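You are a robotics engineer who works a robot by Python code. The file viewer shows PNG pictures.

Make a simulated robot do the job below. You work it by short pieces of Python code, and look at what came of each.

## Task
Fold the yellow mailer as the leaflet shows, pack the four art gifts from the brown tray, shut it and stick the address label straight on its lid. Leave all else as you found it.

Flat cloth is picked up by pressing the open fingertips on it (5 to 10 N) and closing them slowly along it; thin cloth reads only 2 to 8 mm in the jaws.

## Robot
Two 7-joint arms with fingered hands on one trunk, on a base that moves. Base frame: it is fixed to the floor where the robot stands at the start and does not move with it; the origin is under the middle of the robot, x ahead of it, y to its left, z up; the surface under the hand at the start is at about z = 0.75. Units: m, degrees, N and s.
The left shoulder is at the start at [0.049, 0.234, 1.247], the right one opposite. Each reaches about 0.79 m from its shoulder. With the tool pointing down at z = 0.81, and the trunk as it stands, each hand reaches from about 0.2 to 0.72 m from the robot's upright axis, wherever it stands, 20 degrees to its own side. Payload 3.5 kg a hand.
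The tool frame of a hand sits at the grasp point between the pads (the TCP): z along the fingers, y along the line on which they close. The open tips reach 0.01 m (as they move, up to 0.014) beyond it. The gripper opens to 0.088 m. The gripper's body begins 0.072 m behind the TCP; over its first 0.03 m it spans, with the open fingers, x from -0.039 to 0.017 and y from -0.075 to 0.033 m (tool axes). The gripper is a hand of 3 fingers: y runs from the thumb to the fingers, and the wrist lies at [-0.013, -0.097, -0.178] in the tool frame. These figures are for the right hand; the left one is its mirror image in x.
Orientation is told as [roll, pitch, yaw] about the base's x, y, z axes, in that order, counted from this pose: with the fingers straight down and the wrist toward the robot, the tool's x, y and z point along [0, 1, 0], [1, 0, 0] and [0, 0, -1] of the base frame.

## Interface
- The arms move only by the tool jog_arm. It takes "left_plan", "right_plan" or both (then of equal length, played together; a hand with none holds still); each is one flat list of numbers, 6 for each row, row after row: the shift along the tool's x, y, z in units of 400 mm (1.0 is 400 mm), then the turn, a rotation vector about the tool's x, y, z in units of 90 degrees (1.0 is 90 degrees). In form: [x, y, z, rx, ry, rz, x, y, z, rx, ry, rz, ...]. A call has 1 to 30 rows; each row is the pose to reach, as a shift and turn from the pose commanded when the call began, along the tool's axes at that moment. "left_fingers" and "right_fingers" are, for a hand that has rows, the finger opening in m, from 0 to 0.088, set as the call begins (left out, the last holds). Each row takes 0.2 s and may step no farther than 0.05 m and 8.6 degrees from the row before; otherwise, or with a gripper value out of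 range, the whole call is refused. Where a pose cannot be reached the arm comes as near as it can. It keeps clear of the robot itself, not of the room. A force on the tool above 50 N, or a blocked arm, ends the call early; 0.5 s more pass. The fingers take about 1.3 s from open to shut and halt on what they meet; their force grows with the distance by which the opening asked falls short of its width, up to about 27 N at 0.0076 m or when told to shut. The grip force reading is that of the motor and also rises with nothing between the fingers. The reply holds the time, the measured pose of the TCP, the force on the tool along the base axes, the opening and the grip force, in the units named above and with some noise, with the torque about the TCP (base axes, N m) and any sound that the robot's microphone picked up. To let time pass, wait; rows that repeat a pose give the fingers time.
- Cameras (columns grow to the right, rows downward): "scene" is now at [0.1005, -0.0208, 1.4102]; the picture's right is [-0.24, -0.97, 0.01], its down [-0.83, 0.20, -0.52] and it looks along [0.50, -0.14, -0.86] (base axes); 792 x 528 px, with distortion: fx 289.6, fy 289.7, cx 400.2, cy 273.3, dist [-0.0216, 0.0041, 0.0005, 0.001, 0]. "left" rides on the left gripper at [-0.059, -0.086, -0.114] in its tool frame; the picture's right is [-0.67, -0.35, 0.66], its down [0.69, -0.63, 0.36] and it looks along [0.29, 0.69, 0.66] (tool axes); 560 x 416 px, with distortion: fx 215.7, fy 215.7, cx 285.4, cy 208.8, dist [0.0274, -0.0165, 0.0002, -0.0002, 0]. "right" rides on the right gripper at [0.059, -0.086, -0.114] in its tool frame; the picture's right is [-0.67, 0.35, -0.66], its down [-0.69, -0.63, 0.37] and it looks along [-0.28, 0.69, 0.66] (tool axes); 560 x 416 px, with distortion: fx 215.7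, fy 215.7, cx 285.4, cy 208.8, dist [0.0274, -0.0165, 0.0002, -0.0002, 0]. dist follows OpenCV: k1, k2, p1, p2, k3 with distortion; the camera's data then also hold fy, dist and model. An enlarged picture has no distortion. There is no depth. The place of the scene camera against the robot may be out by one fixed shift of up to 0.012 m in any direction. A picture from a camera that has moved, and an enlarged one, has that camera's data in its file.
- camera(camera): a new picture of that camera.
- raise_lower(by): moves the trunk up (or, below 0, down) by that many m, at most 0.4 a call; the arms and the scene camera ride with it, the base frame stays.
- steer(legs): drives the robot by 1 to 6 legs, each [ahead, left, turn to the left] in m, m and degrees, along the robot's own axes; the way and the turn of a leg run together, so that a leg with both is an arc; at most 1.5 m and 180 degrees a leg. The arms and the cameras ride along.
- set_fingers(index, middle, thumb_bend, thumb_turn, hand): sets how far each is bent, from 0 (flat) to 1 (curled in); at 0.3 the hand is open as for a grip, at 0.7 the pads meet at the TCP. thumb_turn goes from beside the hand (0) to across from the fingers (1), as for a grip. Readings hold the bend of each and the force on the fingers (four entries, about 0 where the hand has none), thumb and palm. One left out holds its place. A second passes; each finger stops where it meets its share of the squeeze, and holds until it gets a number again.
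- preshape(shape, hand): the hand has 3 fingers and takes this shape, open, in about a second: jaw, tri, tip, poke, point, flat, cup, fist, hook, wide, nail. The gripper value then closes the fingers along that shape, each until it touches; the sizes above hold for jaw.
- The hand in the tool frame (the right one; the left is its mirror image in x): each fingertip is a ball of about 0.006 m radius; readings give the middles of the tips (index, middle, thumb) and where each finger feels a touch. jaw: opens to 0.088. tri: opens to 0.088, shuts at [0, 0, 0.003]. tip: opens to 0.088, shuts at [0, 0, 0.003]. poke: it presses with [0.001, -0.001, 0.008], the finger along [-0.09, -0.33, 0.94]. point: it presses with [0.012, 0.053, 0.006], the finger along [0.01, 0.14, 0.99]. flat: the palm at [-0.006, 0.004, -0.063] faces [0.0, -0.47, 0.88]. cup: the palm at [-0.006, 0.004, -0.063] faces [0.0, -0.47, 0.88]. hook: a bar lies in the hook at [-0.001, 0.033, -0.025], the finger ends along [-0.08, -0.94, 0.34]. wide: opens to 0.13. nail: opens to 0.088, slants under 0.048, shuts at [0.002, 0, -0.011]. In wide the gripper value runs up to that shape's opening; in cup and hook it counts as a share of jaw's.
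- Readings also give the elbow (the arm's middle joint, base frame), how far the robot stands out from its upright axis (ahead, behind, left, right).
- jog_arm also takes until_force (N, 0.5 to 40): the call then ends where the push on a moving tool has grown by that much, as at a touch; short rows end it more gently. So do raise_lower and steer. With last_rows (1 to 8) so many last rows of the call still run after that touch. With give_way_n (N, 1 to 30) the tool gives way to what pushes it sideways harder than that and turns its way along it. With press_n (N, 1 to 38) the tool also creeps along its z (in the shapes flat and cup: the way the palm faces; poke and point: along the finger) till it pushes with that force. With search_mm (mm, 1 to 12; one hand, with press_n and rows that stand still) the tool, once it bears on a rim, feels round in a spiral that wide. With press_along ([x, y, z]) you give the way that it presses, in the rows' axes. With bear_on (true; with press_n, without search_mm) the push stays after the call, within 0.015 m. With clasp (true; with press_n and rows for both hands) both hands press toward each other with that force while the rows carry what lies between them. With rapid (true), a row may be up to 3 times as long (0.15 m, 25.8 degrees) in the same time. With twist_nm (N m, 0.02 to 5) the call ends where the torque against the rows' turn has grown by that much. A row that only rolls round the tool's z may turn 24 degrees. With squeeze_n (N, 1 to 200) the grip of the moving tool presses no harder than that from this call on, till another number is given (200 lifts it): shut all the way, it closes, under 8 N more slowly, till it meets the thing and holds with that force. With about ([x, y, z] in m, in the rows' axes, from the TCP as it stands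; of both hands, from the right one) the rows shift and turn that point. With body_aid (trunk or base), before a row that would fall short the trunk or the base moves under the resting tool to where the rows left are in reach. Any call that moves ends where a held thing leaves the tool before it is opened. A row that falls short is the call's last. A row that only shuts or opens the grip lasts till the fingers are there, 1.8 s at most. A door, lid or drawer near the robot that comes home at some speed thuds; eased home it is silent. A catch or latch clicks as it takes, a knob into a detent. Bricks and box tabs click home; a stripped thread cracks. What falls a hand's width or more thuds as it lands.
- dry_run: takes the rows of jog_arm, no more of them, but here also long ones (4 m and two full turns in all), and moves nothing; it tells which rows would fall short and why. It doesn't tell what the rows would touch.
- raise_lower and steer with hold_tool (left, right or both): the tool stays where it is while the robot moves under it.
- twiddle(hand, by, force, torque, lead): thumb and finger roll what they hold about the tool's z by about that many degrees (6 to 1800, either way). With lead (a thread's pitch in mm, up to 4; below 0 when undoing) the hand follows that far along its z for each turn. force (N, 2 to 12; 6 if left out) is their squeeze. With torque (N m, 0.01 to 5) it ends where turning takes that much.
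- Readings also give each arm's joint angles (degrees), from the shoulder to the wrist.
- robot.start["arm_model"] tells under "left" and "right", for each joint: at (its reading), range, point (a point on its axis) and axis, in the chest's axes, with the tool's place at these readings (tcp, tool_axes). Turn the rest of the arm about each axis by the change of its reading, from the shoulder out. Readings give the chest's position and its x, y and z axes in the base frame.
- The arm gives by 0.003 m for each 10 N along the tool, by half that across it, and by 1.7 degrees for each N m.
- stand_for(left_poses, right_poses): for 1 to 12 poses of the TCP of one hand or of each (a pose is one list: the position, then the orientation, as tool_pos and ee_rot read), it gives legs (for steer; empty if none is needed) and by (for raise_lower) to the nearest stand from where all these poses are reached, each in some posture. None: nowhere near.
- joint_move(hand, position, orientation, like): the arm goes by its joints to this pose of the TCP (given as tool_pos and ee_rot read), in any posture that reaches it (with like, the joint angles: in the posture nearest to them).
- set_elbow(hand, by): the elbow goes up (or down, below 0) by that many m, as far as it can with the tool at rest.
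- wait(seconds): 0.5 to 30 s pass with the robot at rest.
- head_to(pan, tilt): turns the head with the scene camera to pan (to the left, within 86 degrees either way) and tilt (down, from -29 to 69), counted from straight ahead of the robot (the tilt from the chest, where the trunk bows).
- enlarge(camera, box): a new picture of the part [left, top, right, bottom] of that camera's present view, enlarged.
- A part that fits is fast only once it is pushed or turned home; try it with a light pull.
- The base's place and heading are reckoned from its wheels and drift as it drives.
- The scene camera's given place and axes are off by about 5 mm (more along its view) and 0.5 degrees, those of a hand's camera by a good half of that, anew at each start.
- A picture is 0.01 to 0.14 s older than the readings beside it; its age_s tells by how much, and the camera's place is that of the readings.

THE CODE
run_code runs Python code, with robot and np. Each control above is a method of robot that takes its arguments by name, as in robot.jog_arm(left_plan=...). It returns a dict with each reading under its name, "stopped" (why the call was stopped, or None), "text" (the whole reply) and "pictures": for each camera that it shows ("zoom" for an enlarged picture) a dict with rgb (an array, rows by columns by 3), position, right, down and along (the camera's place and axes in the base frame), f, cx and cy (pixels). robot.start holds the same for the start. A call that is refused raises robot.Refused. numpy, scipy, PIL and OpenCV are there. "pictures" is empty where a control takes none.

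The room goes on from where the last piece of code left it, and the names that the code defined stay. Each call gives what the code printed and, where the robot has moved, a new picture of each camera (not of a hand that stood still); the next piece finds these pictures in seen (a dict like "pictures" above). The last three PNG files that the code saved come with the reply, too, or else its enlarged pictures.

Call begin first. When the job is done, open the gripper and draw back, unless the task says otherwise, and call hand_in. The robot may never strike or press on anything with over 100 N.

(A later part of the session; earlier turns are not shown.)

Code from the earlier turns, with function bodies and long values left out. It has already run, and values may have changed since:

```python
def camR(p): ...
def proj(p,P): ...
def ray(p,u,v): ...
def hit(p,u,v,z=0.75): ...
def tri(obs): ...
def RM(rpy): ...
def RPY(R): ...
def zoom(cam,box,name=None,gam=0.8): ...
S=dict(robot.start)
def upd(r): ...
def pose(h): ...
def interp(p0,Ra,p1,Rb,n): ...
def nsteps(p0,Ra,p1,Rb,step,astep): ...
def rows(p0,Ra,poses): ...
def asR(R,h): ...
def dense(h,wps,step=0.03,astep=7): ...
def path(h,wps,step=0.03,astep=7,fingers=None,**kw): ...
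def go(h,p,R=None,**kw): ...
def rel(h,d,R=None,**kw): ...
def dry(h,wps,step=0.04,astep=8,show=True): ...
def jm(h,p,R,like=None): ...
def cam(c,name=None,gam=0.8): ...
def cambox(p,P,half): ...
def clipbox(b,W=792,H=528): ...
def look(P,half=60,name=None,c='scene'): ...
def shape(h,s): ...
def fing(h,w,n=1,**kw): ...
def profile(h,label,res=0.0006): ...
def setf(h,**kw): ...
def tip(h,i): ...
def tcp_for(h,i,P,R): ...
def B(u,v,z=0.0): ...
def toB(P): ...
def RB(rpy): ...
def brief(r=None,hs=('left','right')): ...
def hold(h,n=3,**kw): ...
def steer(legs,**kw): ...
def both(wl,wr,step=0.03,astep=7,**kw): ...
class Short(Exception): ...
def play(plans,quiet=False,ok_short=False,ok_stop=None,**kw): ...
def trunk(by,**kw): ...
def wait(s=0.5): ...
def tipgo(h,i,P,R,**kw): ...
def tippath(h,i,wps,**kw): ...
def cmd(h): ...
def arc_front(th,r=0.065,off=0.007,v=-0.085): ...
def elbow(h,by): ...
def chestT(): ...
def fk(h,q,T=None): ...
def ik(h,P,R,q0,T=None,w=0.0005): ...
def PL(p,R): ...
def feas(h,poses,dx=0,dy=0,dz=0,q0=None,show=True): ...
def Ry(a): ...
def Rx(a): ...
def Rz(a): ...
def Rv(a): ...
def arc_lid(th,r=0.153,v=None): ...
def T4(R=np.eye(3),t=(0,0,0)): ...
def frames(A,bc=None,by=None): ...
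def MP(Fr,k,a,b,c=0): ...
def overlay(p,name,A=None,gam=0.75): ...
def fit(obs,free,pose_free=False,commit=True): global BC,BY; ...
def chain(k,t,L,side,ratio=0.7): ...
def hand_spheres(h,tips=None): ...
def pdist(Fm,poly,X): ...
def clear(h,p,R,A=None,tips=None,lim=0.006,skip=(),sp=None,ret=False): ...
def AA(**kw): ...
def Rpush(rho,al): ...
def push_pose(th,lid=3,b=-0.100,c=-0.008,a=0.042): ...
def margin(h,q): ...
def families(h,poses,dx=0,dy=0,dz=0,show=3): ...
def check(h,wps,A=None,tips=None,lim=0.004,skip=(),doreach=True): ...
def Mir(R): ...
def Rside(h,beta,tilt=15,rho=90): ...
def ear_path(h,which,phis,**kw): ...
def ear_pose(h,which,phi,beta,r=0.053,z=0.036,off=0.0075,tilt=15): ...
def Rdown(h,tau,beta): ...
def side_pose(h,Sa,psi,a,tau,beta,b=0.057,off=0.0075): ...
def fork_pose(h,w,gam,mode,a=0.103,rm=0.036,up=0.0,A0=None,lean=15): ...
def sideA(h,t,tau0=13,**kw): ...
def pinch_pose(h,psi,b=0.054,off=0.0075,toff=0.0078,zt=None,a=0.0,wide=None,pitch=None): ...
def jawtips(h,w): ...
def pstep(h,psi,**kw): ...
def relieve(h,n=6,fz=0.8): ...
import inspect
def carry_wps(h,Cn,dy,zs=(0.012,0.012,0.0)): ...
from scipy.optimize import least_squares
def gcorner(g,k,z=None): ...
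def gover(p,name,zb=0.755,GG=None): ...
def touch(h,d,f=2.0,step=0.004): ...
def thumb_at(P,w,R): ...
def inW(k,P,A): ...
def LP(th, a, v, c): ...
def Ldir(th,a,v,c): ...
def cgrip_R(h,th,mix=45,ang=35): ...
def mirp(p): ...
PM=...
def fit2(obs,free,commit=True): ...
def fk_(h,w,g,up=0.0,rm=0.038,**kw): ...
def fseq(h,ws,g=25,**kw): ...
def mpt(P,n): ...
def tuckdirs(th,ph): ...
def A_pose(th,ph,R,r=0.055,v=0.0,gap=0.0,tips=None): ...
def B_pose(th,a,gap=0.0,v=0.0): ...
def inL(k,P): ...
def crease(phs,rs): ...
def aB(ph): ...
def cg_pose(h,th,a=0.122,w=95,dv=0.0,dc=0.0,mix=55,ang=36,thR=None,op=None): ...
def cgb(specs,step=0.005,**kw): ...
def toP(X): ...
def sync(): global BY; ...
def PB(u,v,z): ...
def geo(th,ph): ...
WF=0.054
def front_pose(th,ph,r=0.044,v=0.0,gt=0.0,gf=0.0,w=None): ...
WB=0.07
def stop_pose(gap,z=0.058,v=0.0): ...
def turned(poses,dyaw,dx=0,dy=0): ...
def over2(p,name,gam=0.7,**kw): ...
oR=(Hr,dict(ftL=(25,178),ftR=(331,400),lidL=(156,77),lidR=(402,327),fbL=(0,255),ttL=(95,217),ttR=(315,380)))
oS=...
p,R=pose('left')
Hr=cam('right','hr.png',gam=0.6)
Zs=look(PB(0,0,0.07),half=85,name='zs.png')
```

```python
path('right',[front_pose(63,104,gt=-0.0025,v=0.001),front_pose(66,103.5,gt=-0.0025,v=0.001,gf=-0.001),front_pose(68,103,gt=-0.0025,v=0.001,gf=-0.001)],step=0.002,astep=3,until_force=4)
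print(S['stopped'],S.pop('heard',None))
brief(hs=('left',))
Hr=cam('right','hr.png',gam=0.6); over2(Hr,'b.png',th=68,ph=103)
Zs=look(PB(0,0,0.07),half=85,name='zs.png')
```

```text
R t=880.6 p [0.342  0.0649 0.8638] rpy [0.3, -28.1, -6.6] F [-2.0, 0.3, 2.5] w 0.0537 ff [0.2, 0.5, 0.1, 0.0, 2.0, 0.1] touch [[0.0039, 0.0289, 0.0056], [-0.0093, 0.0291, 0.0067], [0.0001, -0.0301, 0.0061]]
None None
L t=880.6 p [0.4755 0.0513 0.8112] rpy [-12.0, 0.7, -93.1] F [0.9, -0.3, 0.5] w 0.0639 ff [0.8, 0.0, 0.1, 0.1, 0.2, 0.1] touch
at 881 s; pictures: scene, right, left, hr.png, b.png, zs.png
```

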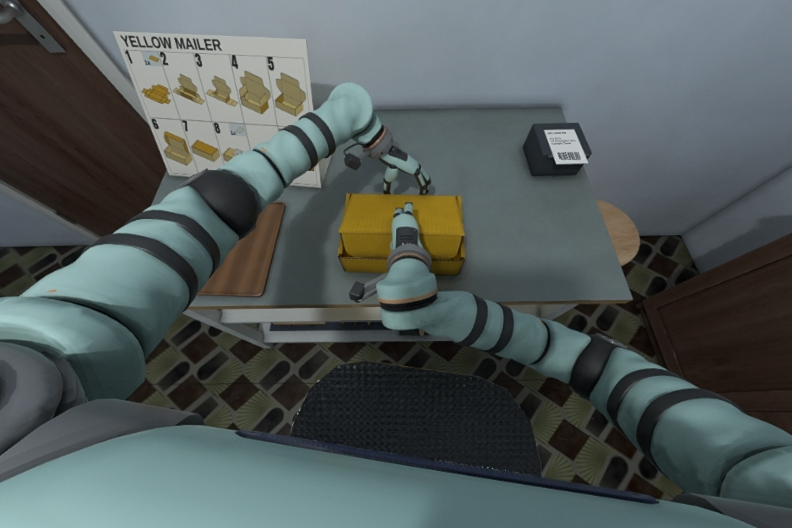

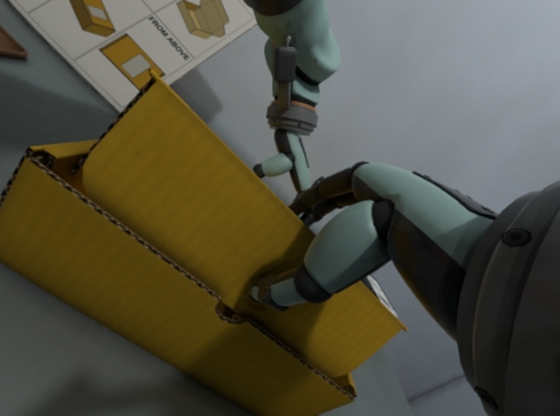

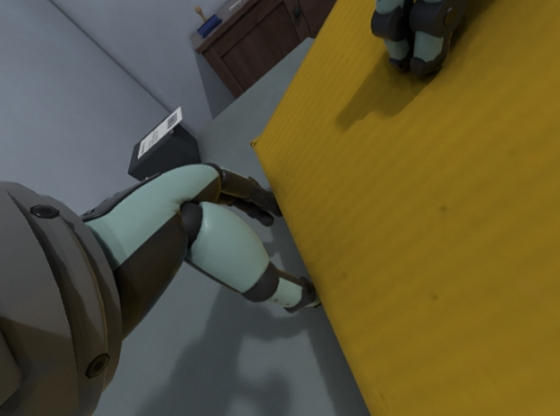

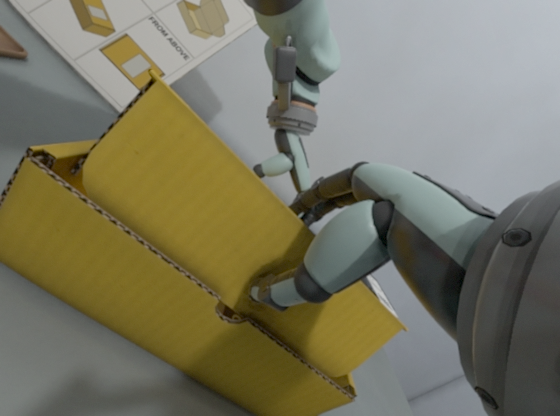

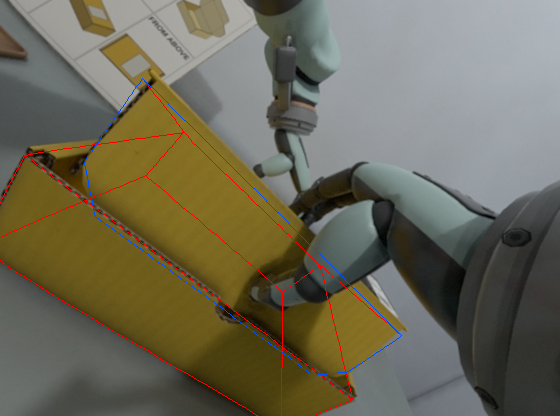

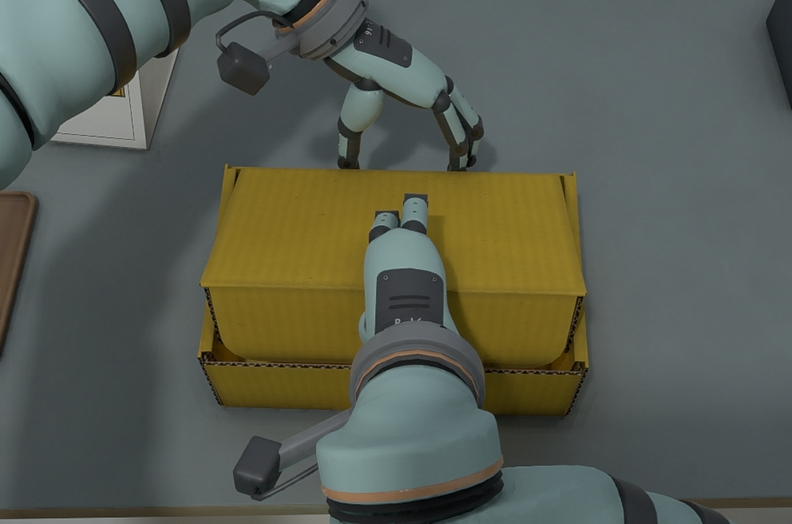

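```python
path('right',[front_pose(70,102,gt=-0.0025,v=0.001,gf=-0.001,r=0.042),front_pose(72.5,100,gt=-0.0025,v=0.001,gf=-0.001,r=0.038)],step=0.002,astep=3,until_force=4)
print(S['stopped'],S.pop('heard',None))
Hr=cam('right','hr.png',gam=0.6)
Zs=look(PB(0,0,0.07),half=85,name='zs.png')
p,R=pose('right'); print([toP(p+R@np.array(t)) for t in S['right_fingertips']])
```

```text
R t=882.2 p [0.3399 0.067  0.8524] rpy [-0.1, -25.6, -6.0] F [-2.1, -0.5, 3.9] w 0.0535 ff [1.5, 2.0, 0.0, 0.0, 1.5, 0.1] touch [[0.005, 0.03, 0.0064], [-0.011, 0.0317, 0.0091], [0.0002, -0.0294, 0.0047]]
None None
[array([-0.0211,  0.0065,  0.1138]), array([-0.0213, -0.0086,  0.1143]), array([-0.083 ,  0.0004,  0.0857])]
at 882 s; pictures: scene, right, left, hr.png, zs.png
```

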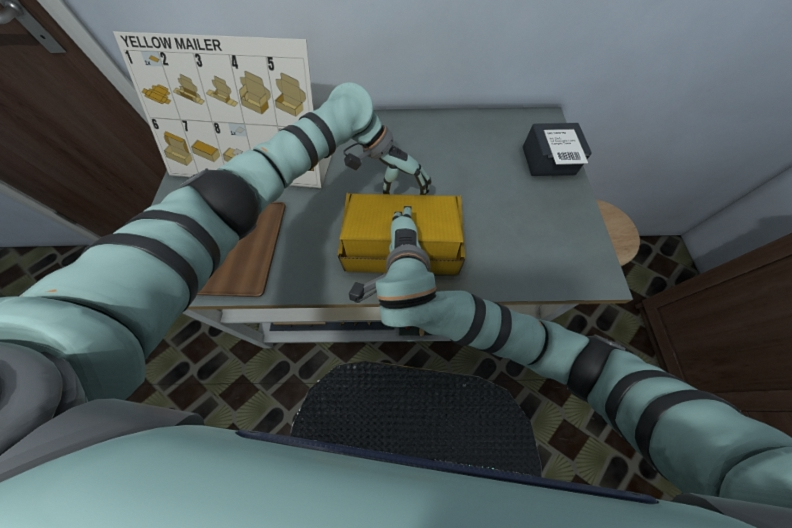

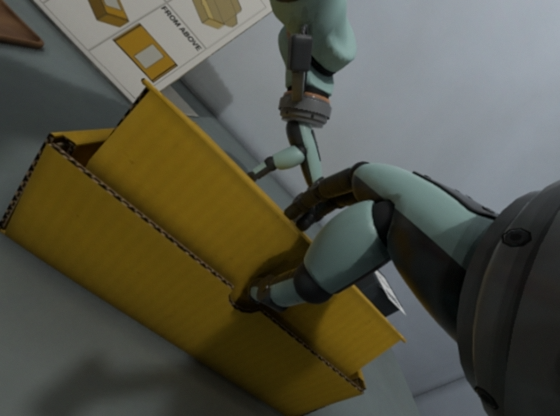

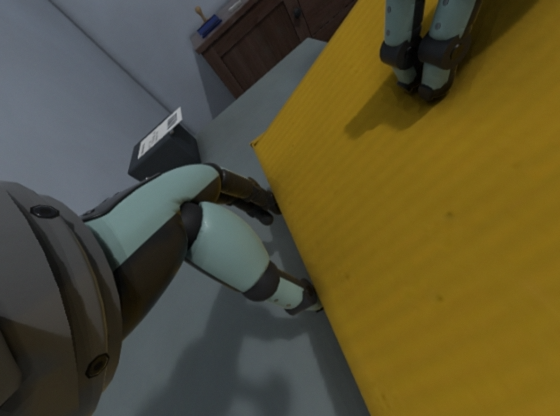

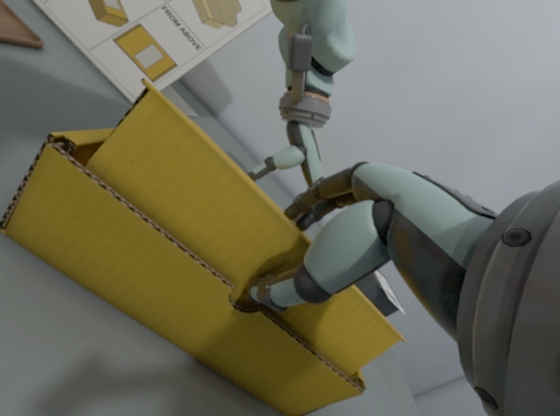

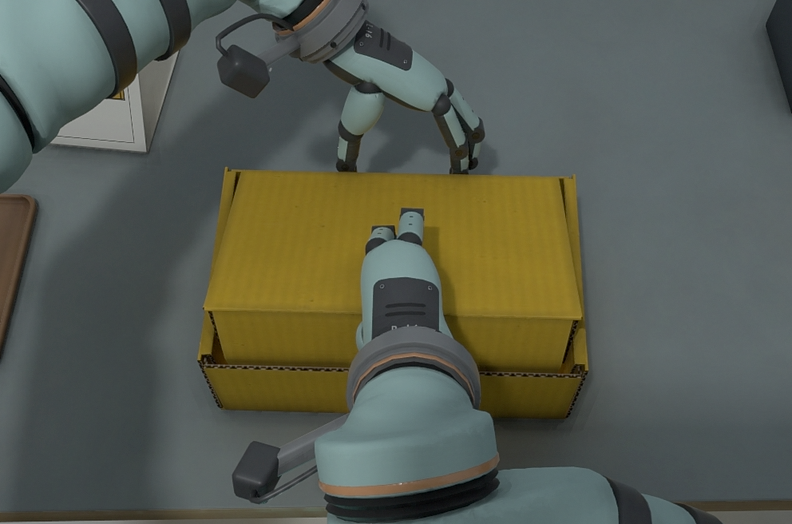

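```python
RF=pose('right')[1]
def lidpress(th,a,R,gf=0.0,v=0.001):
    hg,cr,ea,na,er,nr=geo(th,90)
    F2=hg+a*ea+(0.0075+gf)*na
    return PB(F2[0],v,F2[1])-R@np.array([-0.002,0.033,0.003]),R
path('right',[lidpress(71.5,0.128,RF,gf=-0.0005)],step=0.004)
path('right',[lidpress(76,0.128,RF),lidpress(81,0.128,RF),lidpress(86,0.128,RF)],step=0.003,until_force=7)
print(S['stopped'],S.pop('heard',None))
Hr=cam('right','hr.png',gam=0.6)
Zs=look(PB(0,0,0.07),half=85,name='zs.png')
```

```text
R t=883.8 p [0.3206 0.0716 0.8636] rpy [-0.1, -25.4, -6.1] F [0.2, 0.2, 0.6] w 0.052 ff [0.0, 0.0, 0.1, 0.2, 0.0, 0.0] touch None
R t=886.6 p [0.3159 0.0723 0.8297] rpy [-0.1, -25.5, -6.0] F [0.5, 0.7, 1.9] w 0.0521 ff [0.2, 1.9, 0.1, 0.0, 0.1, 0.1] touch [None, [-0.0091, 0.0327, 0.0101], None]
None None
at 887 s; pictures: scene, right, hr.png, zs.png
```

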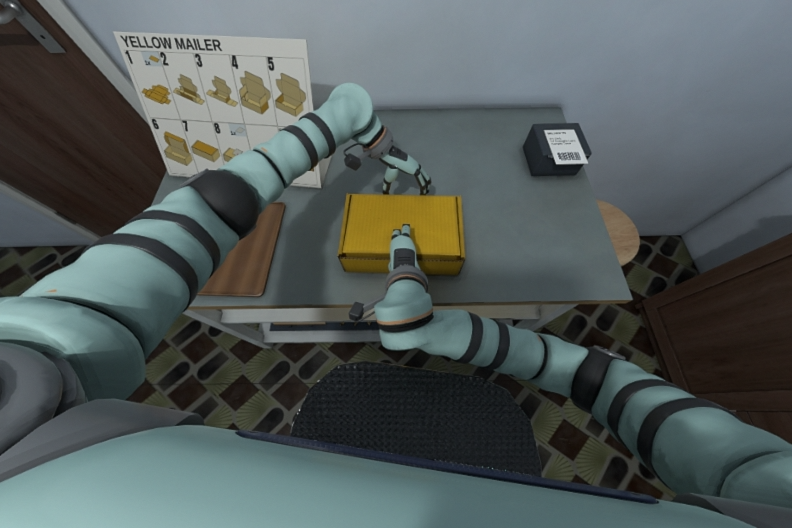

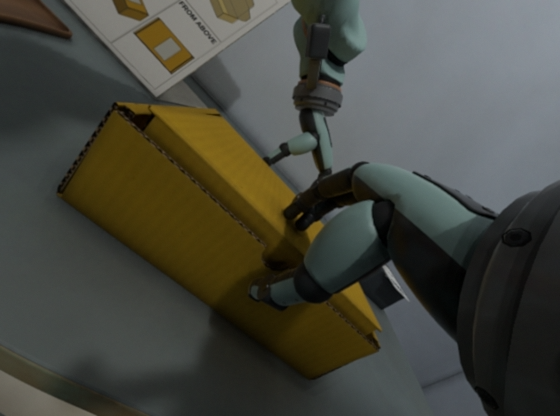

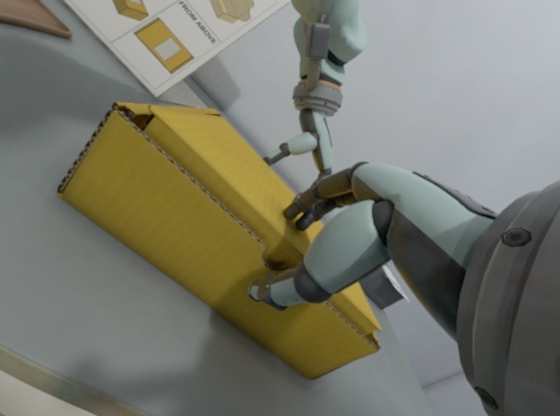

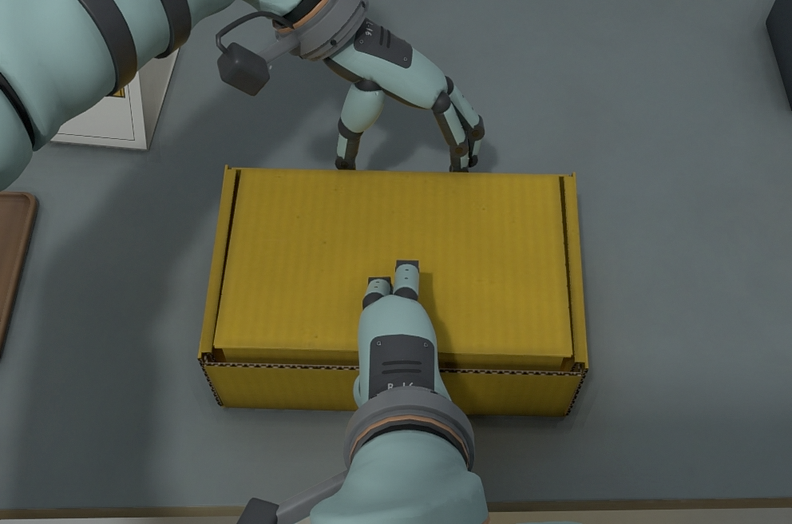

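```python
p1=touch('right',[0,0,-0.017],f=4.5,step=0.0015)
print(toP(p1),S.pop('heard',None))
p,R=pose('right'); print([toP(p+R@np.array(t)) for t in S['right_fingertips']])
Hr=cam('right','hr.png',gam=0.6)
Zs=look(PB(0,0,0.07),half=85,name='zs.png')
```

```text
STOPPED: stopped in row 11 (right hand): the force on the tool changed by as much as was asked; the commanded pose now lies on the row's line, as far along as the tool g
R t=889.4 p [0.3158 0.0719 0.8191] rpy [-0.2, -25.8, -6.2] F [-0.5, -1.3, 3.4] w 0.0526 ff [0.0, 2.8, 0.0, 0.0, 0.1, 0.0] touch [None, [-0.0086, 0.0334, 0.0101], None]
stopped in row 11 (right hand): the force on the tool changed by as much as was asked; the commanded pose now lies on the row's line, as far along as the tool got
[-0.0775  0.003   0.0691] None
[array([-0.0461,  0.0084,  0.0804]), array([-0.0463, -0.0053,  0.081 ]), array([-0.1066,  0.0024,  0.0537])]
at 889 s; pictures: scene, right, hr.png, zs.png
```

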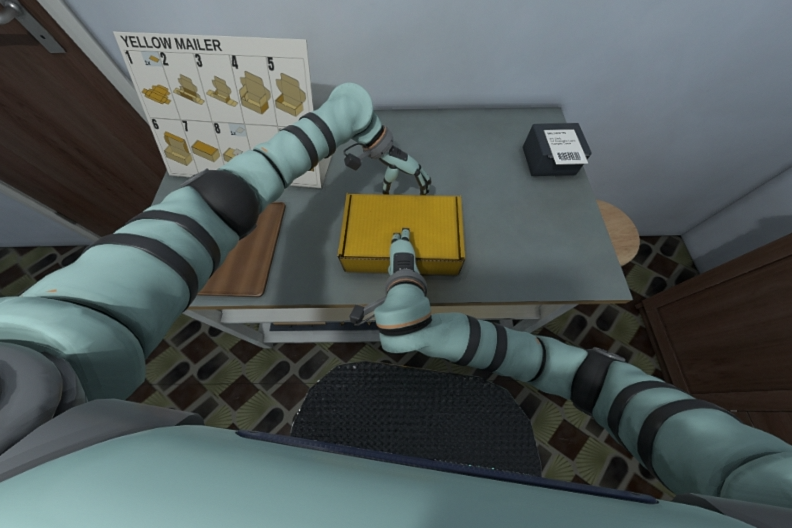

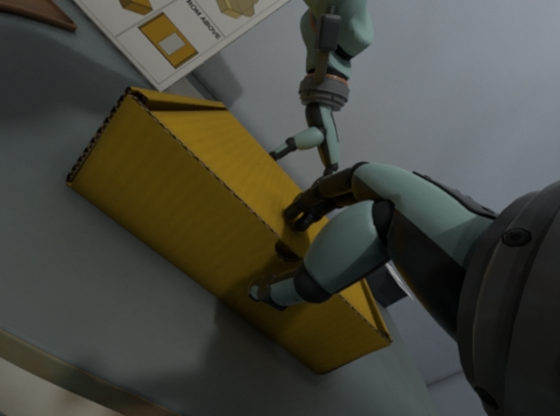

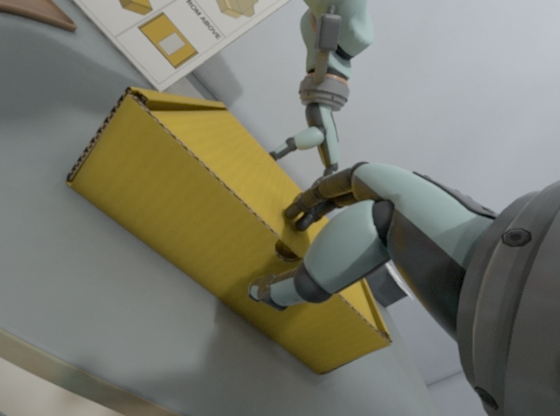

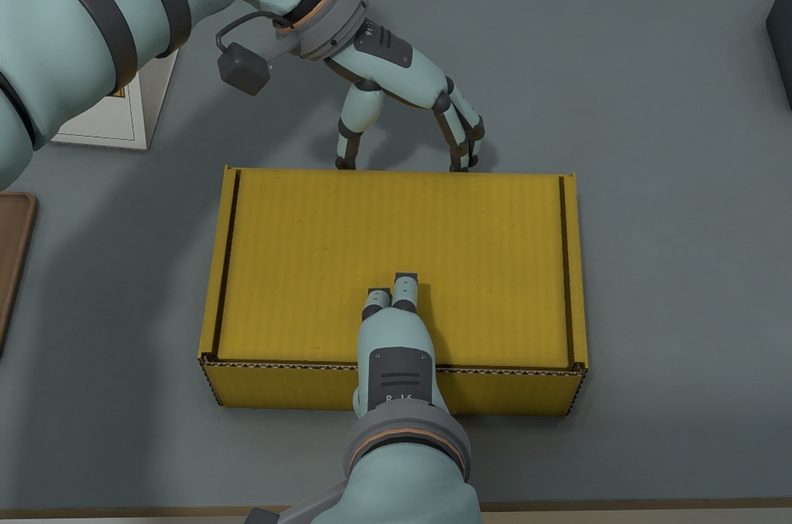

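```python
wait(6)
rel('right',[0,0,0.006],step=0.001)
rel('right',[0,0,0.012],step=0.002)
wait(3)
Hr=cam('right','hr.png',gam=0.6)
Zr=zoom('right',[70,90,270,240],'zr.png',gam=0.6)
Zs=look(PB(0,0,0.07),half=85,name='zs.png')
```

```text
R t=896.8 p [0.3152 0.0723 0.8232] rpy [0.0, -25.5, -6.1] F [0.5, -0.2, 0.9] w 0.0523 ff [0.1, 0.0, 0.0, 0.0, 0.1, 0.0] touch None
R t=898.3 p [0.3149 0.0721 0.836 ] rpy [0.0, -25.5, -6.1] F [-0.3, -1.1, -0.4] w 0.0523 ff [0.1, 0.0, 0.0, 0.1, 0.0, 0.0] touch None
at 901 s; pictures: scene, right, hr.png, zr.png, zs.png
```

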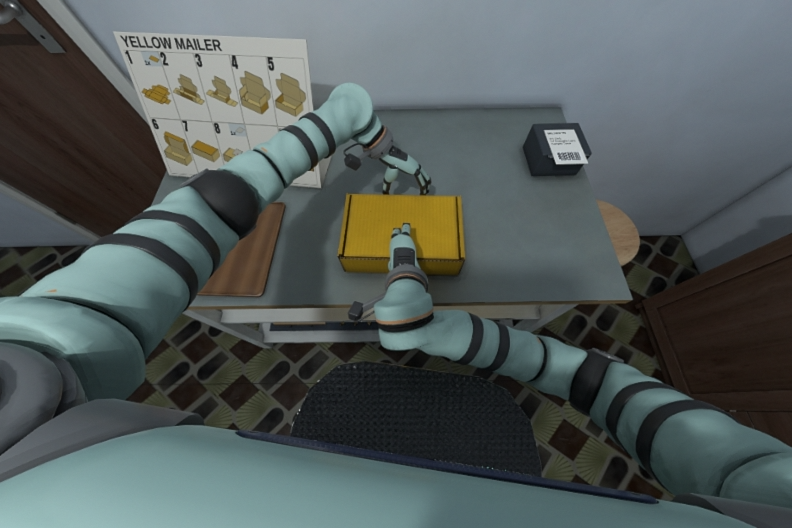

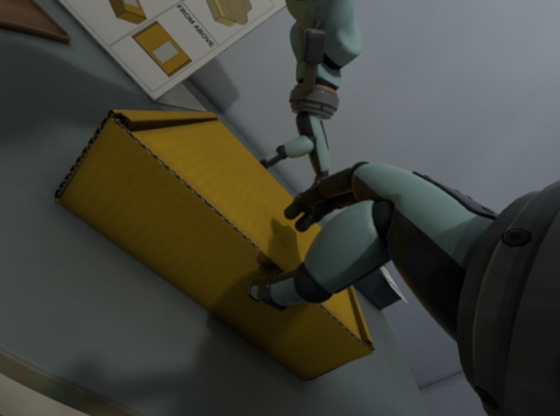

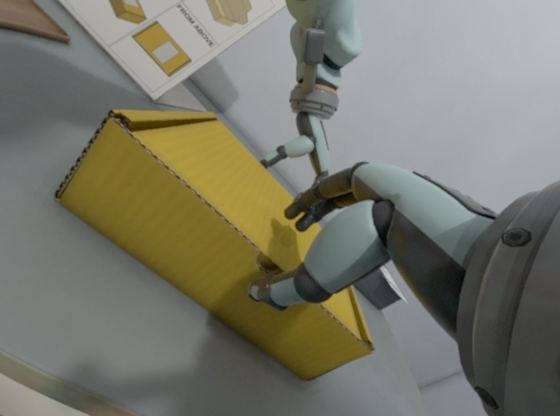

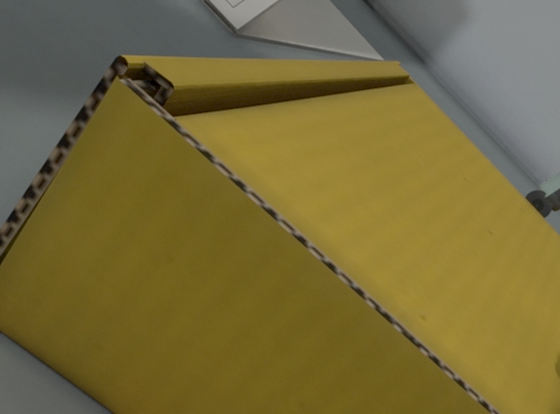

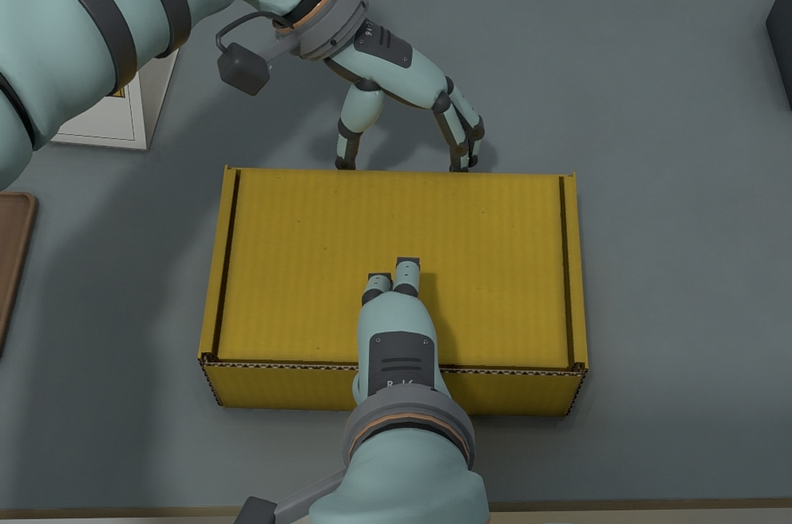

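```python
pl,Rl=pose('left'); pr,Rr=pose('right')
wl=[(pl+np.array([0.012,0,0.0]),Rl),(pl+np.array([0.01,0,0.08]),Rl),(np.array([0.42,0.12,0.95]),RM([0,0,-85])),(np.array([0.36,0.36,0.97]),RM([0,0,-55]))]
wr=[(pr+np.array([-0.005,0,0.06]),Rr),(np.array([0.38,-0.12,0.94]),RM([0,-10,10])),(np.array([0.36,-0.24,0.95]),RM([0,-10,10]))]
PM.update(th=91.3,ph=89); sync()
c1,o1=check('left',wl,tips=jawtips('left',WB),lim=0.004); c2,o2=check('right',wr,tips=jawtips('right',WF),lim=0.004)
if o1 and o2:
    path('left',wl[:1],step=0.004)
    path('left',wl[1:]); path('right',wr)
    steer([[-0.0,-0.16,12]])
    r=robot.head_to(pan=-10,tilt=52); upd(r)
    print(S['robot x, y, heading'],S['chest position'])
    LZ=look(np.array([0.59,-0.345,0.82]),half=45,name='zs.png')
```

```text
check left {} every row is in reach
check right {} every row is in reach
L t=902.5 p [0.4879 0.0517 0.8123] rpy [-12.1, 0.7, -93.1] F [-0.3, -0.1, 0.0] w 0.0714 ff [0.0, 0.1, 0.0, 0.1, 0.0, 0.0] touch None
L t=907.1 p [0.358  0.3593 0.969 ] rpy [0.2, -0.1, -55.1] F [0.1, -0.4, -0.1] w 0.0714 ff [0.0, 0.0, 0.0, 0.0, 0.1, 0.1] touch None
R t=910.5 p [ 0.3595 -0.2401  0.9504] rpy [0.1, -10.2, 9.9] F [-0.6, 0.3, 0.5] w 0.0523 ff [0.1, 0.0, 0.0, 0.0, 0.0, 0.1] touch None
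L t=912.4 p [0.2769 0.2846 0.9695] rpy [0.2, 0.0, -43.2] F [0.7, -0.7, -0.7] w 0.0714 ff [0.0, 0.0, 0.1, 0.0, 0.0, 0.1] touch None
R t=912.4 p [ 0.4013 -0.3002  0.9487] rpy [0.1, -10.2, 21.8] F [-0.4, 0.6, 0.2] w 0.0523 ff [0.0, 0.0, 0.0, 0.0, 0.0, 0.0] touch None
base [-0.1059, -0.0568, -0.3]
[-0.1059, -0.0566, -0.3] [-0.0968, -0.059, 1.1636]
at 914 s; pictures: scene, right, left, zs.png
```

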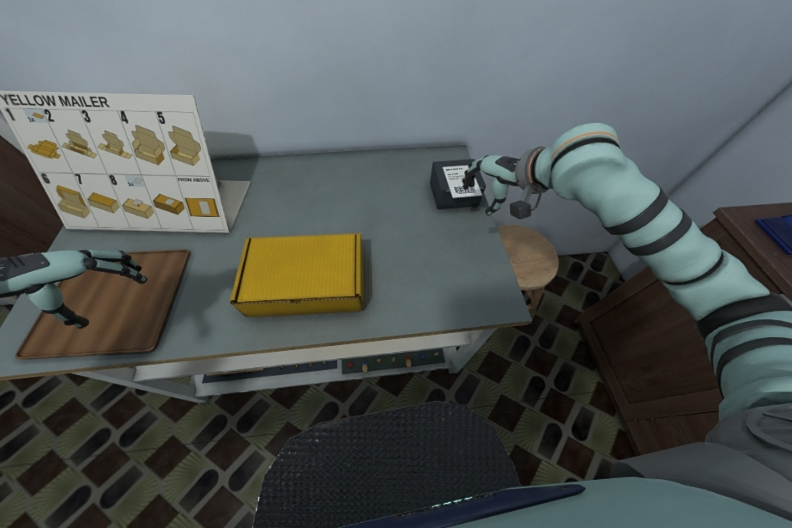

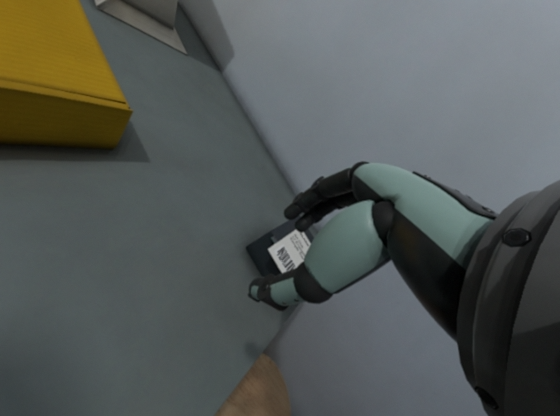

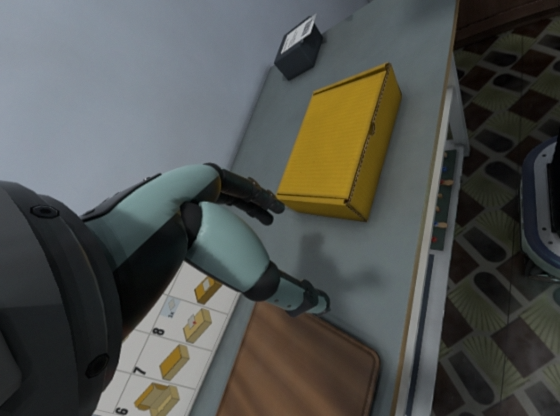

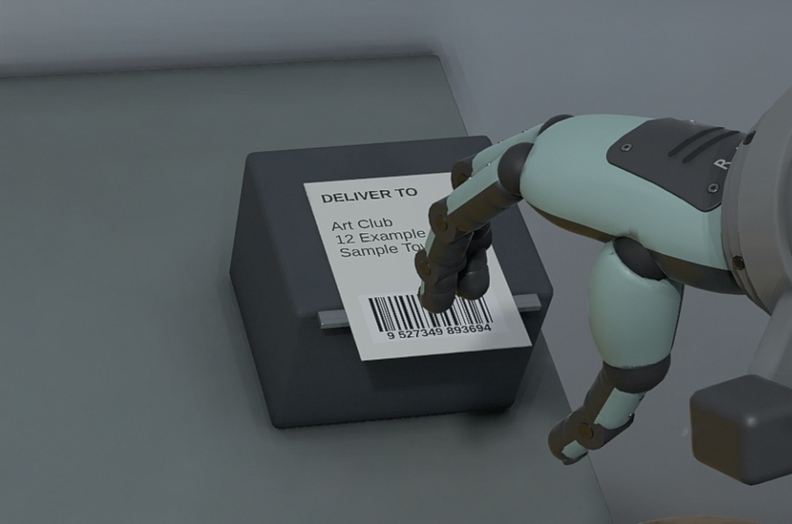

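```python
def RU(yaw,pitch):  # thumb on top, fingers under; fingers point along yaw, pitched down
    return Rz(yaw)@Ry(pitch)@np.array([[0,-1,0],[0,0,-1],[1,0,0]]).T
def RN(yaw,pitch):  # fingers on top
    return Rz(yaw)@Ry(pitch)@np.array([[0,1,0],[0,0,1],[1,0,0]]).T
print(np.linalg.det(RU(0,0)),np.linalg.det(RN(0,0)))
print(S['right_joint angles'])
for nm,Rf_,pk,pp in (('U',RU,0,12),('N',RN,25,22)):
    ps=[(np.array([0.49,-0.342,0.828]),Rf_(-2,pk)),(np.array([0.543,-0.342,0.828]),Rf_(-2,pk)),(np.array([0.50,-0.30,0.90]),Rf_(-2,pk)),(np.array([0.40,-0.1,0.90]),Rf_(-4,pp)),(PB(-0.046,-0.0195,0.10),Rf_(-6,pp)),(PB(-0.09,-0.0195,0.10),Rf_(-6,pp))]
    print(nm); families('right',ps,show=3)
```

```text
1.0 1.0
[30.6, 55.7, -16.5, 119.4, 71.2, -80.4, 46.1]
U
fam err 0.0000 margin 21 jump 42 [ 57.  59. -81.  97.  18. -56. -68.] [  72.   -2.  -87.   89.   67. -124.  -25.]
fam err 0.0000 margin 19 jump 46 [ 49.  58. -71.  97.  19. -56. -76.] [  62.   -4.  -79.   89.   58. -130.  -32.]
fam err 0.0000 margin 19 jump 40 [  87.   53. -126.   97.   14.  -55.  -30.] [  92.   -4. -101.   89.   78. -108.  -17.]
N
fam err 0.0000 margin 13 jump 32 [ 31.  45. -56.  80.  84.  64. -62.] [  22.  -10.  -69.   71.   54.   99. -113.]
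fam err 0.0000 margin 12 jump 32 [ 28.  44. -51.  80. -66. -61. 151.] [ 22. -11. -68.  71. -67. -98. 127.]
fam err 0.0000 margin 10 jump 32 [ 21.  36. -35.  80.  73.  48. -58.] [  17.  -13.  -64.   70.   49.   91. -109.]
at 914 s; pictures: none, as the robot has not moved
```

```python
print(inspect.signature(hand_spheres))
sp=hand_spheres('right',jawtips('right',0.0))
print(type(sp),len(sp)); 
for s_ in (sp if isinstance(sp,list) else zip(*sp)): print(s_)
```

```text
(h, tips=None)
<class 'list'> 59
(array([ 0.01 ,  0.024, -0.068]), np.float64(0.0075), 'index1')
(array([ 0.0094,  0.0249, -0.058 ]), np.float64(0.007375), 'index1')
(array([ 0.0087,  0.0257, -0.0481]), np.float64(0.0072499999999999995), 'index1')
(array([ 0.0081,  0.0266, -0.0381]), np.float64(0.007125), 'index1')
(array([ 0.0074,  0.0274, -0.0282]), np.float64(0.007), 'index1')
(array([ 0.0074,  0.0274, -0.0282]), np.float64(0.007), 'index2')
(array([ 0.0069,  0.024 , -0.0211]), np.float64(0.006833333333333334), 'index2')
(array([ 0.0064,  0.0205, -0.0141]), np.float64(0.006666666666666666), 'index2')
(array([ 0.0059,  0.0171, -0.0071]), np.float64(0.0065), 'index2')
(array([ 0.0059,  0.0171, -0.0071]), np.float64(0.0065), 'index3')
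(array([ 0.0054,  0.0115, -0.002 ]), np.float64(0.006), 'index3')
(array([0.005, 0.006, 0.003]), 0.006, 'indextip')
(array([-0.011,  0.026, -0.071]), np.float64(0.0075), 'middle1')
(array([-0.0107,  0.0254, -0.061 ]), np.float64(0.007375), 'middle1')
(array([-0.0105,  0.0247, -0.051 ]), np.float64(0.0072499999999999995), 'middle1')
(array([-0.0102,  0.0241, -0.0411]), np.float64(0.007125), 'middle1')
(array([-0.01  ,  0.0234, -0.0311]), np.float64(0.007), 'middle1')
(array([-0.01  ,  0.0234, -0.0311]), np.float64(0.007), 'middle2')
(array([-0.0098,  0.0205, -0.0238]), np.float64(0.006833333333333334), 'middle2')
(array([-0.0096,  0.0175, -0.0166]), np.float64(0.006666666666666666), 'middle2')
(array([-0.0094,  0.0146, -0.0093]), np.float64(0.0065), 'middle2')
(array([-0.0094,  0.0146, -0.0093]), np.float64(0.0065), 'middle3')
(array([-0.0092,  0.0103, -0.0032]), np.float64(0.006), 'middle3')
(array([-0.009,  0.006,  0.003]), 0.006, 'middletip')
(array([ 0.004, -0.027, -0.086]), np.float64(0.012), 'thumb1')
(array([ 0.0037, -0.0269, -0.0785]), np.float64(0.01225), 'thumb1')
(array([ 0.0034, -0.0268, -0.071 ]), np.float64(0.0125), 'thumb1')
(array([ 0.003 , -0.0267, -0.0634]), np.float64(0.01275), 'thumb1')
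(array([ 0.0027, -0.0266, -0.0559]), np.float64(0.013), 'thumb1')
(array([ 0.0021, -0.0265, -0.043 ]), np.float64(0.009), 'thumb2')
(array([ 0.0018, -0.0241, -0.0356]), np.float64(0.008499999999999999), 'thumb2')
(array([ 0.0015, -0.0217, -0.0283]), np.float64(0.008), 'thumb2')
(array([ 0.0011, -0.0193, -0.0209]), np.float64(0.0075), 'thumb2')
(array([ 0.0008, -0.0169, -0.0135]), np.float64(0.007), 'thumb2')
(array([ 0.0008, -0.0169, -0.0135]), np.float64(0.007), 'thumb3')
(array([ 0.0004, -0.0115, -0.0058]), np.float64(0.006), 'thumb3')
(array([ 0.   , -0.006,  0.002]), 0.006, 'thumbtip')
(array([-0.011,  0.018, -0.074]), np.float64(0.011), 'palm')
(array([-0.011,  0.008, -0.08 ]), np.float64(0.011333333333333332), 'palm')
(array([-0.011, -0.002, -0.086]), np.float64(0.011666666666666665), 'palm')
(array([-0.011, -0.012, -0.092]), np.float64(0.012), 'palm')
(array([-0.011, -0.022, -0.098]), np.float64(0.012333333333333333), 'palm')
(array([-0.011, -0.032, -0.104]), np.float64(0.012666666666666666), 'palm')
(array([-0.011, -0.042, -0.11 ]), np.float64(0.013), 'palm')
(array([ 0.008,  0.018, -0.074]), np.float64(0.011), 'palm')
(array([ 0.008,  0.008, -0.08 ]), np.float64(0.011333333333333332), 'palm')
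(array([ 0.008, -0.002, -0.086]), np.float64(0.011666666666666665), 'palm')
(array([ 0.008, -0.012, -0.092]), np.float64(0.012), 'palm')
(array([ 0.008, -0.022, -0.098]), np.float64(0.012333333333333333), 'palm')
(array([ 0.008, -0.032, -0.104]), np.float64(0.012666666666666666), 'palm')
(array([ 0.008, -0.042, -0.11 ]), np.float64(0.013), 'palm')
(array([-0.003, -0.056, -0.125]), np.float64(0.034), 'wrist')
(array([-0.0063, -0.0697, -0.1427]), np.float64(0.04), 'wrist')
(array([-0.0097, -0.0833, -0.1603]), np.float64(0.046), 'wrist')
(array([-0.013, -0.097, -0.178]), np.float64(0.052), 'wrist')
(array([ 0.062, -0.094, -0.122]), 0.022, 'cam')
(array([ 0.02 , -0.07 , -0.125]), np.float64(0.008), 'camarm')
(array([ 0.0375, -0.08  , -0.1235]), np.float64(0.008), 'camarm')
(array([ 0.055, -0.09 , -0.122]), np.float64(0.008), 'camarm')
at 914 s; pictures: none, as the robot has not moved
```

```python
path('right',[(np.array([0.42,-0.42,0.95]),RM([0,-10,35]))])
LA=cam('right'); LAz=look(np.array([0.59,-0.345,0.828]),half=60,name='a.png',c='right')
path('right',[(np.array([0.38,-0.44,1.02]),RM([0,-20,35]))])
LSz=look(np.array([0.59,-0.345,0.82]),half=35,name='b.png')
q,e1,e2=ik('right',np.array([0.42,-0.36,1.0]),RU(0,15),np.array([57,59,-81,97,18,-56,-68.])); print(q,e1,e2)
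```

```text
R t=915.0 p [ 0.4209 -0.42    0.9502] rpy [0.5, -10.1, 34.9] F [0.0, -0.3, 0.5] w 0.0523 ff [0.0, 0.1, 0.1, 0.0, 0.0, 0.0] touch None
R t=916.1 p [ 0.3785 -0.4405  1.0193] rpy [-0.5, -19.7, 34.9] F [-0.7, 0.0, 0.2] w 0.0523 ff [0.0, 0.0, 0.0, 0.0, 0.0, 0.0] touch None
[ 76.9107  85.9163 -77.1175 125.6363  71.6079 -68.1025 -89.2177] 4.90823090653359e-07 0.00025328815158531673
at 916 s; pictures: scene, right, a.png, b.png
```

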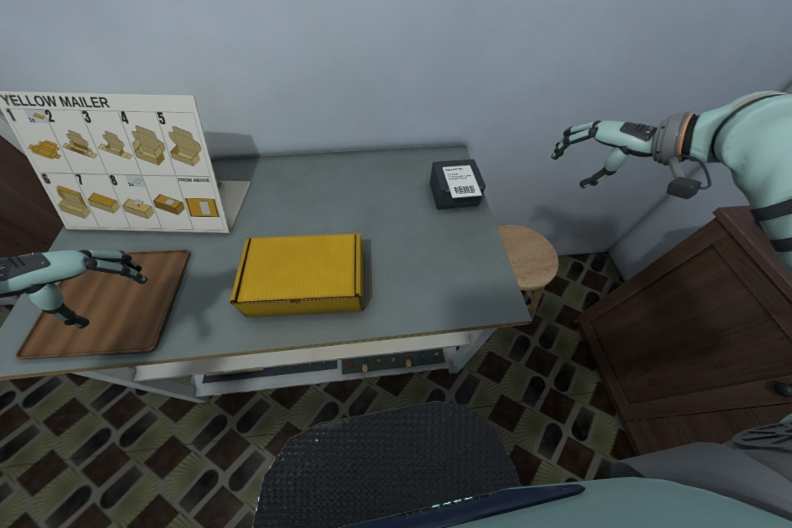

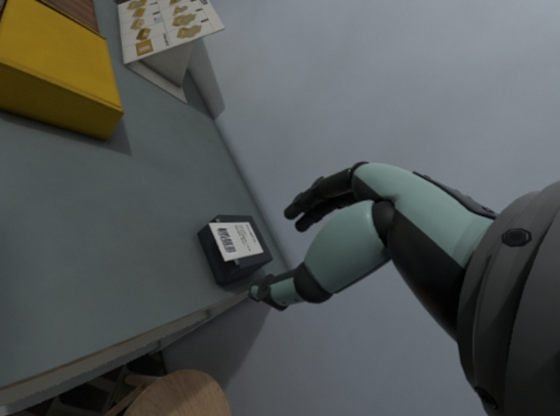

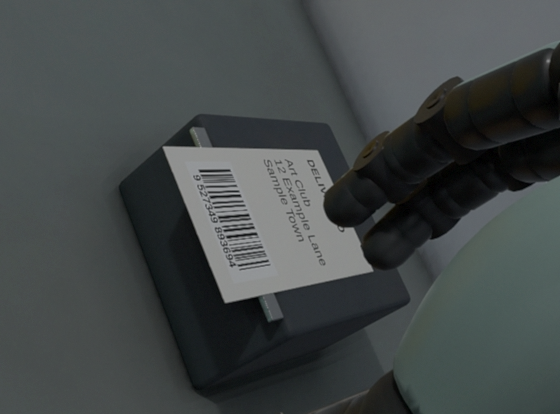

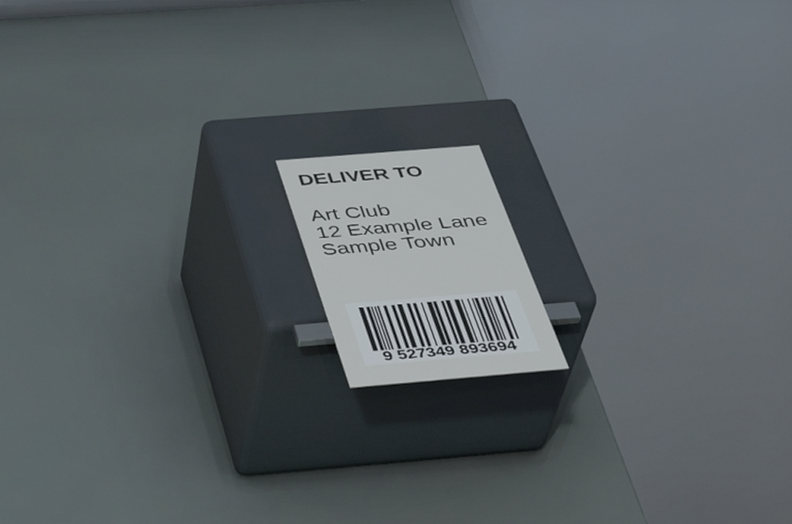

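```python
jm('right',np.array([0.44,-0.36,0.99]),RU(0,15),like=[65,75,-75,120,55,-65,-85])
print(S['right_joint angles'],S['right_elbow'])
fing('right',0.03,n=3)
wr=[(np.array([0.46,-0.345,0.88]),RU(-2,5)),(np.array([0.47,-0.343,0.83]),RU(-2,0))]
c,o=check('right',wr,tips=jawtips('right',0.03),lim=0.01)
if o and not c:
    path('right',wr)
    print(S['right_joint angles'],S['right_elbow'])
    LB=cam('right','c.png'); LBz=look(np.array([0.57,-0.345,0.828]),half=70,name='a.png',c='right')
```

```text
R t=918.4 p [ 0.4392 -0.3613  0.9889] rpy [-0.1, 74.7, -179.9] F [-0.6, 0.2, 0.0] w 0.0523 ff [0.0, 0.0, 0.0, 0.0, 0.0, 0.1] touch None
[73.2, 82.8, -73.6, 121.2, 71.3, -68.0, -92.1] [0.1071, -0.5596, 1.2005]
R t=920.1 p [ 0.4391 -0.3611  0.9886] rpy [-0.2, 74.7, -179.9] F [-0.7, 0.0, 1.0] w 0.0288 ff [0.0, 0.1, 0.0, 0.1, 0.0, 0.0] touch None
check right {} every row is in reach
R t=921.8 p [ 0.4712 -0.3422  0.8312] rpy [149.4, 89.6, -32.6] F [0.0, 0.6, 0.0] w 0.0291 ff [0.1, 0.1, 0.0, 0.0, 0.1, 0.0] touch None
[51.6, 61.1, -76.2, 102.7, 17.9, -59.9, -68.9] [0.1342, -0.5188, 1.0641]
at 922 s; pictures: scene, right, c.png, a.png
```

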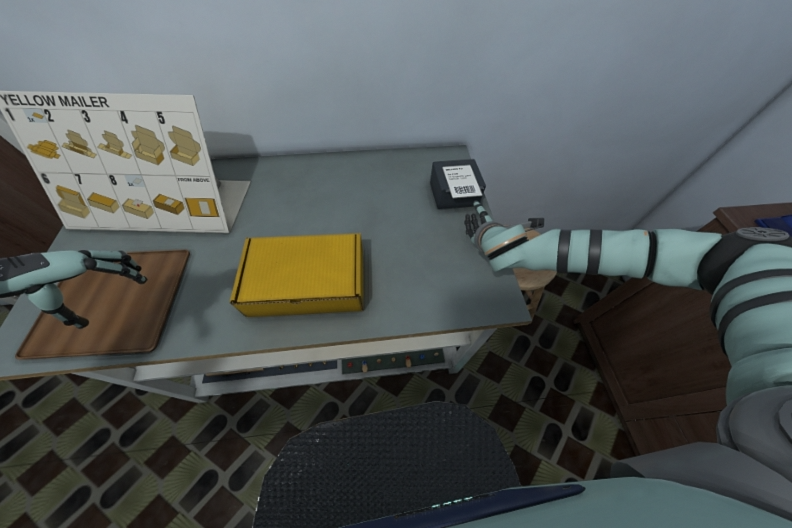

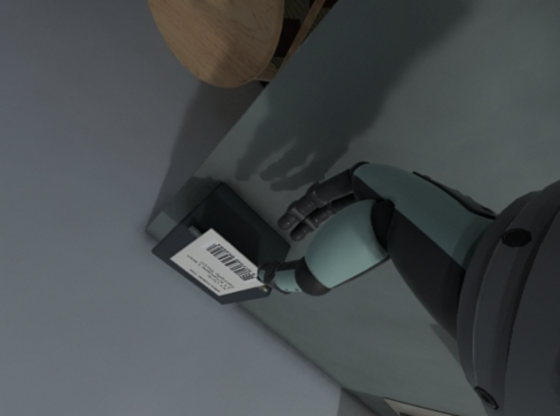

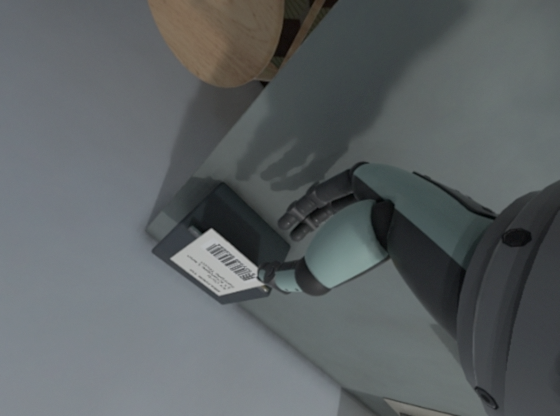

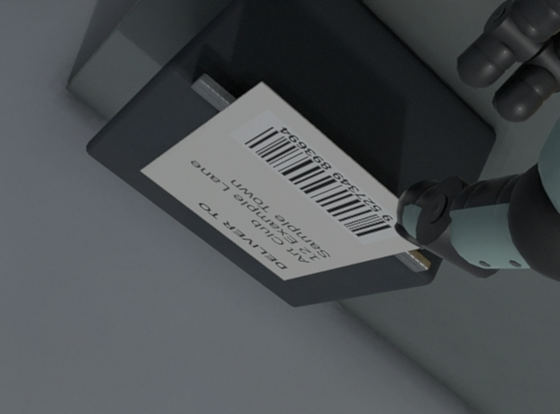

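```python
obL=[(LAz,dict(NL=(162,146),NR=(224,302),FL=(322,150))),(LSz,dict(FL=(275,160),FR=(479,145),NL=(351,387),NR=(568,368))),(LBz,dict(NR=(261,81),FR=(140,170),FL=(284,281)))]
def fitrect(ob,g0,fix=None):
    idx=[i for i in range(6) if not fix or i not in fix]
    def res(x):
        g=np.array(g0,float); g[idx]=x; o=[]
        for p,d in ob:
            for k,px in d.items():
                X=gcorner(g,k); dist=(X-np.array(p['position']))@np.array(p['along'])
                o+=list((np.array(proj(p,X)).ravel()[:2]-px)/p['f']*dist*1000/(dist/0.25))
        return o
    r=least_squares(res,np.array(g0,float)[idx],x_scale=np.array([.002,.002,.002,1,.002,.002])[idx]); g=np.array(g0,float); g[idx]=r.x
    print(g.round(4),'rms',np.sqrt(np.mean(np.square(r.fun))).round(2)); return g
gL=fitrect(obL,[0.587,-0.344,0.828,-2,0.115,0.076])
for o in obL: fitrect([o],gL,fix=(4,5))
for o in obL: fitrect([o],gL,fix=(2,))
print('bar',hit(LSz,299,336,gL[2]-0.001),hit(LSz,579,313,gL[2]-0.001),hit(LBz,200,75,gL[2]-0.001),hit(LBz,430,262,gL[2]-0.001))
print('near',gcorner(gL,'NL'),gcorner(gL,'NR'))
```

```text
[ 0.5902 -0.3456  0.8201 -1.9568  0.1157  0.0764] rms 2.07
[ 0.5853 -0.3503  0.8297 -3.002   0.1157  0.0764] rms 0.36
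[ 0.5858 -0.3514  0.8231 -2.1235  0.1157  0.0764] rms 0.07
[ 0.5788 -0.3454  0.8233 -1.7209  0.1157  0.0764] rms 0.21
[ 0.5989 -0.3462  0.8201 -2.3447  0.1235  0.0785] rms 0.07
[ 0.5891 -0.3531  0.8201 -2.1109  0.1162  0.0769] rms 0.07
[ 0.5867 -0.3436  0.8201 -1.7404  0.1197  0.0791] rms 0.21
bar [ 0.5601 -0.302   0.8191] [ 0.5557 -0.4024  0.8191] [ 0.5484 -0.3947  0.8191] [ 0.5491 -0.2946  0.8191]
near [ 0.5337 -0.3054  0.8201] [ 0.5311 -0.3818  0.8201]
at 922 s; pictures: none, as the robot has not moved
```

```python
R_L=RU(-2,0)
fing('right',0.044,n=3)
path('right',[(np.array([0.50,-0.36,0.875]),R_L)])
LCz=look(np.array([0.57,-0.345,0.825]),half=70,name='a.png',c='right')
path('right',[(np.array([0.485,-0.35,0.84]),R_L),(np.array([0.503,-0.347,0.824]),R_L)],step=0.01)
LDz=look(np.array([0.57,-0.345,0.825]),half=80,name='b.png',c='right')
```

```text
R t=922.9 p [ 0.4713 -0.342   0.8312] rpy [143.9, 89.8, -38.3] F [0.3, -0.2, 0.3] w 0.0427 ff [0.0, 0.0, 0.0, 0.0, 0.0, 0.0] touch None
R t=923.8 p [ 0.4995 -0.3603  0.8744] rpy [144.9, 89.9, -37.1] F [-0.1, -1.1, 0.2] w 0.0427 ff [0.0, 0.0, 0.0, 0.0, 0.0, 0.0] touch None
R t=925.7 p [ 0.5042 -0.3476  0.8248] rpy [143.2, 89.9, -38.9] F [0.9, -0.1, -0.2] w 0.0427 ff [0.0, 0.0, 0.0, 0.0, 0.0, 0.1] touch None
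at 926 s; pictures: scene, right, a.png, b.png
```

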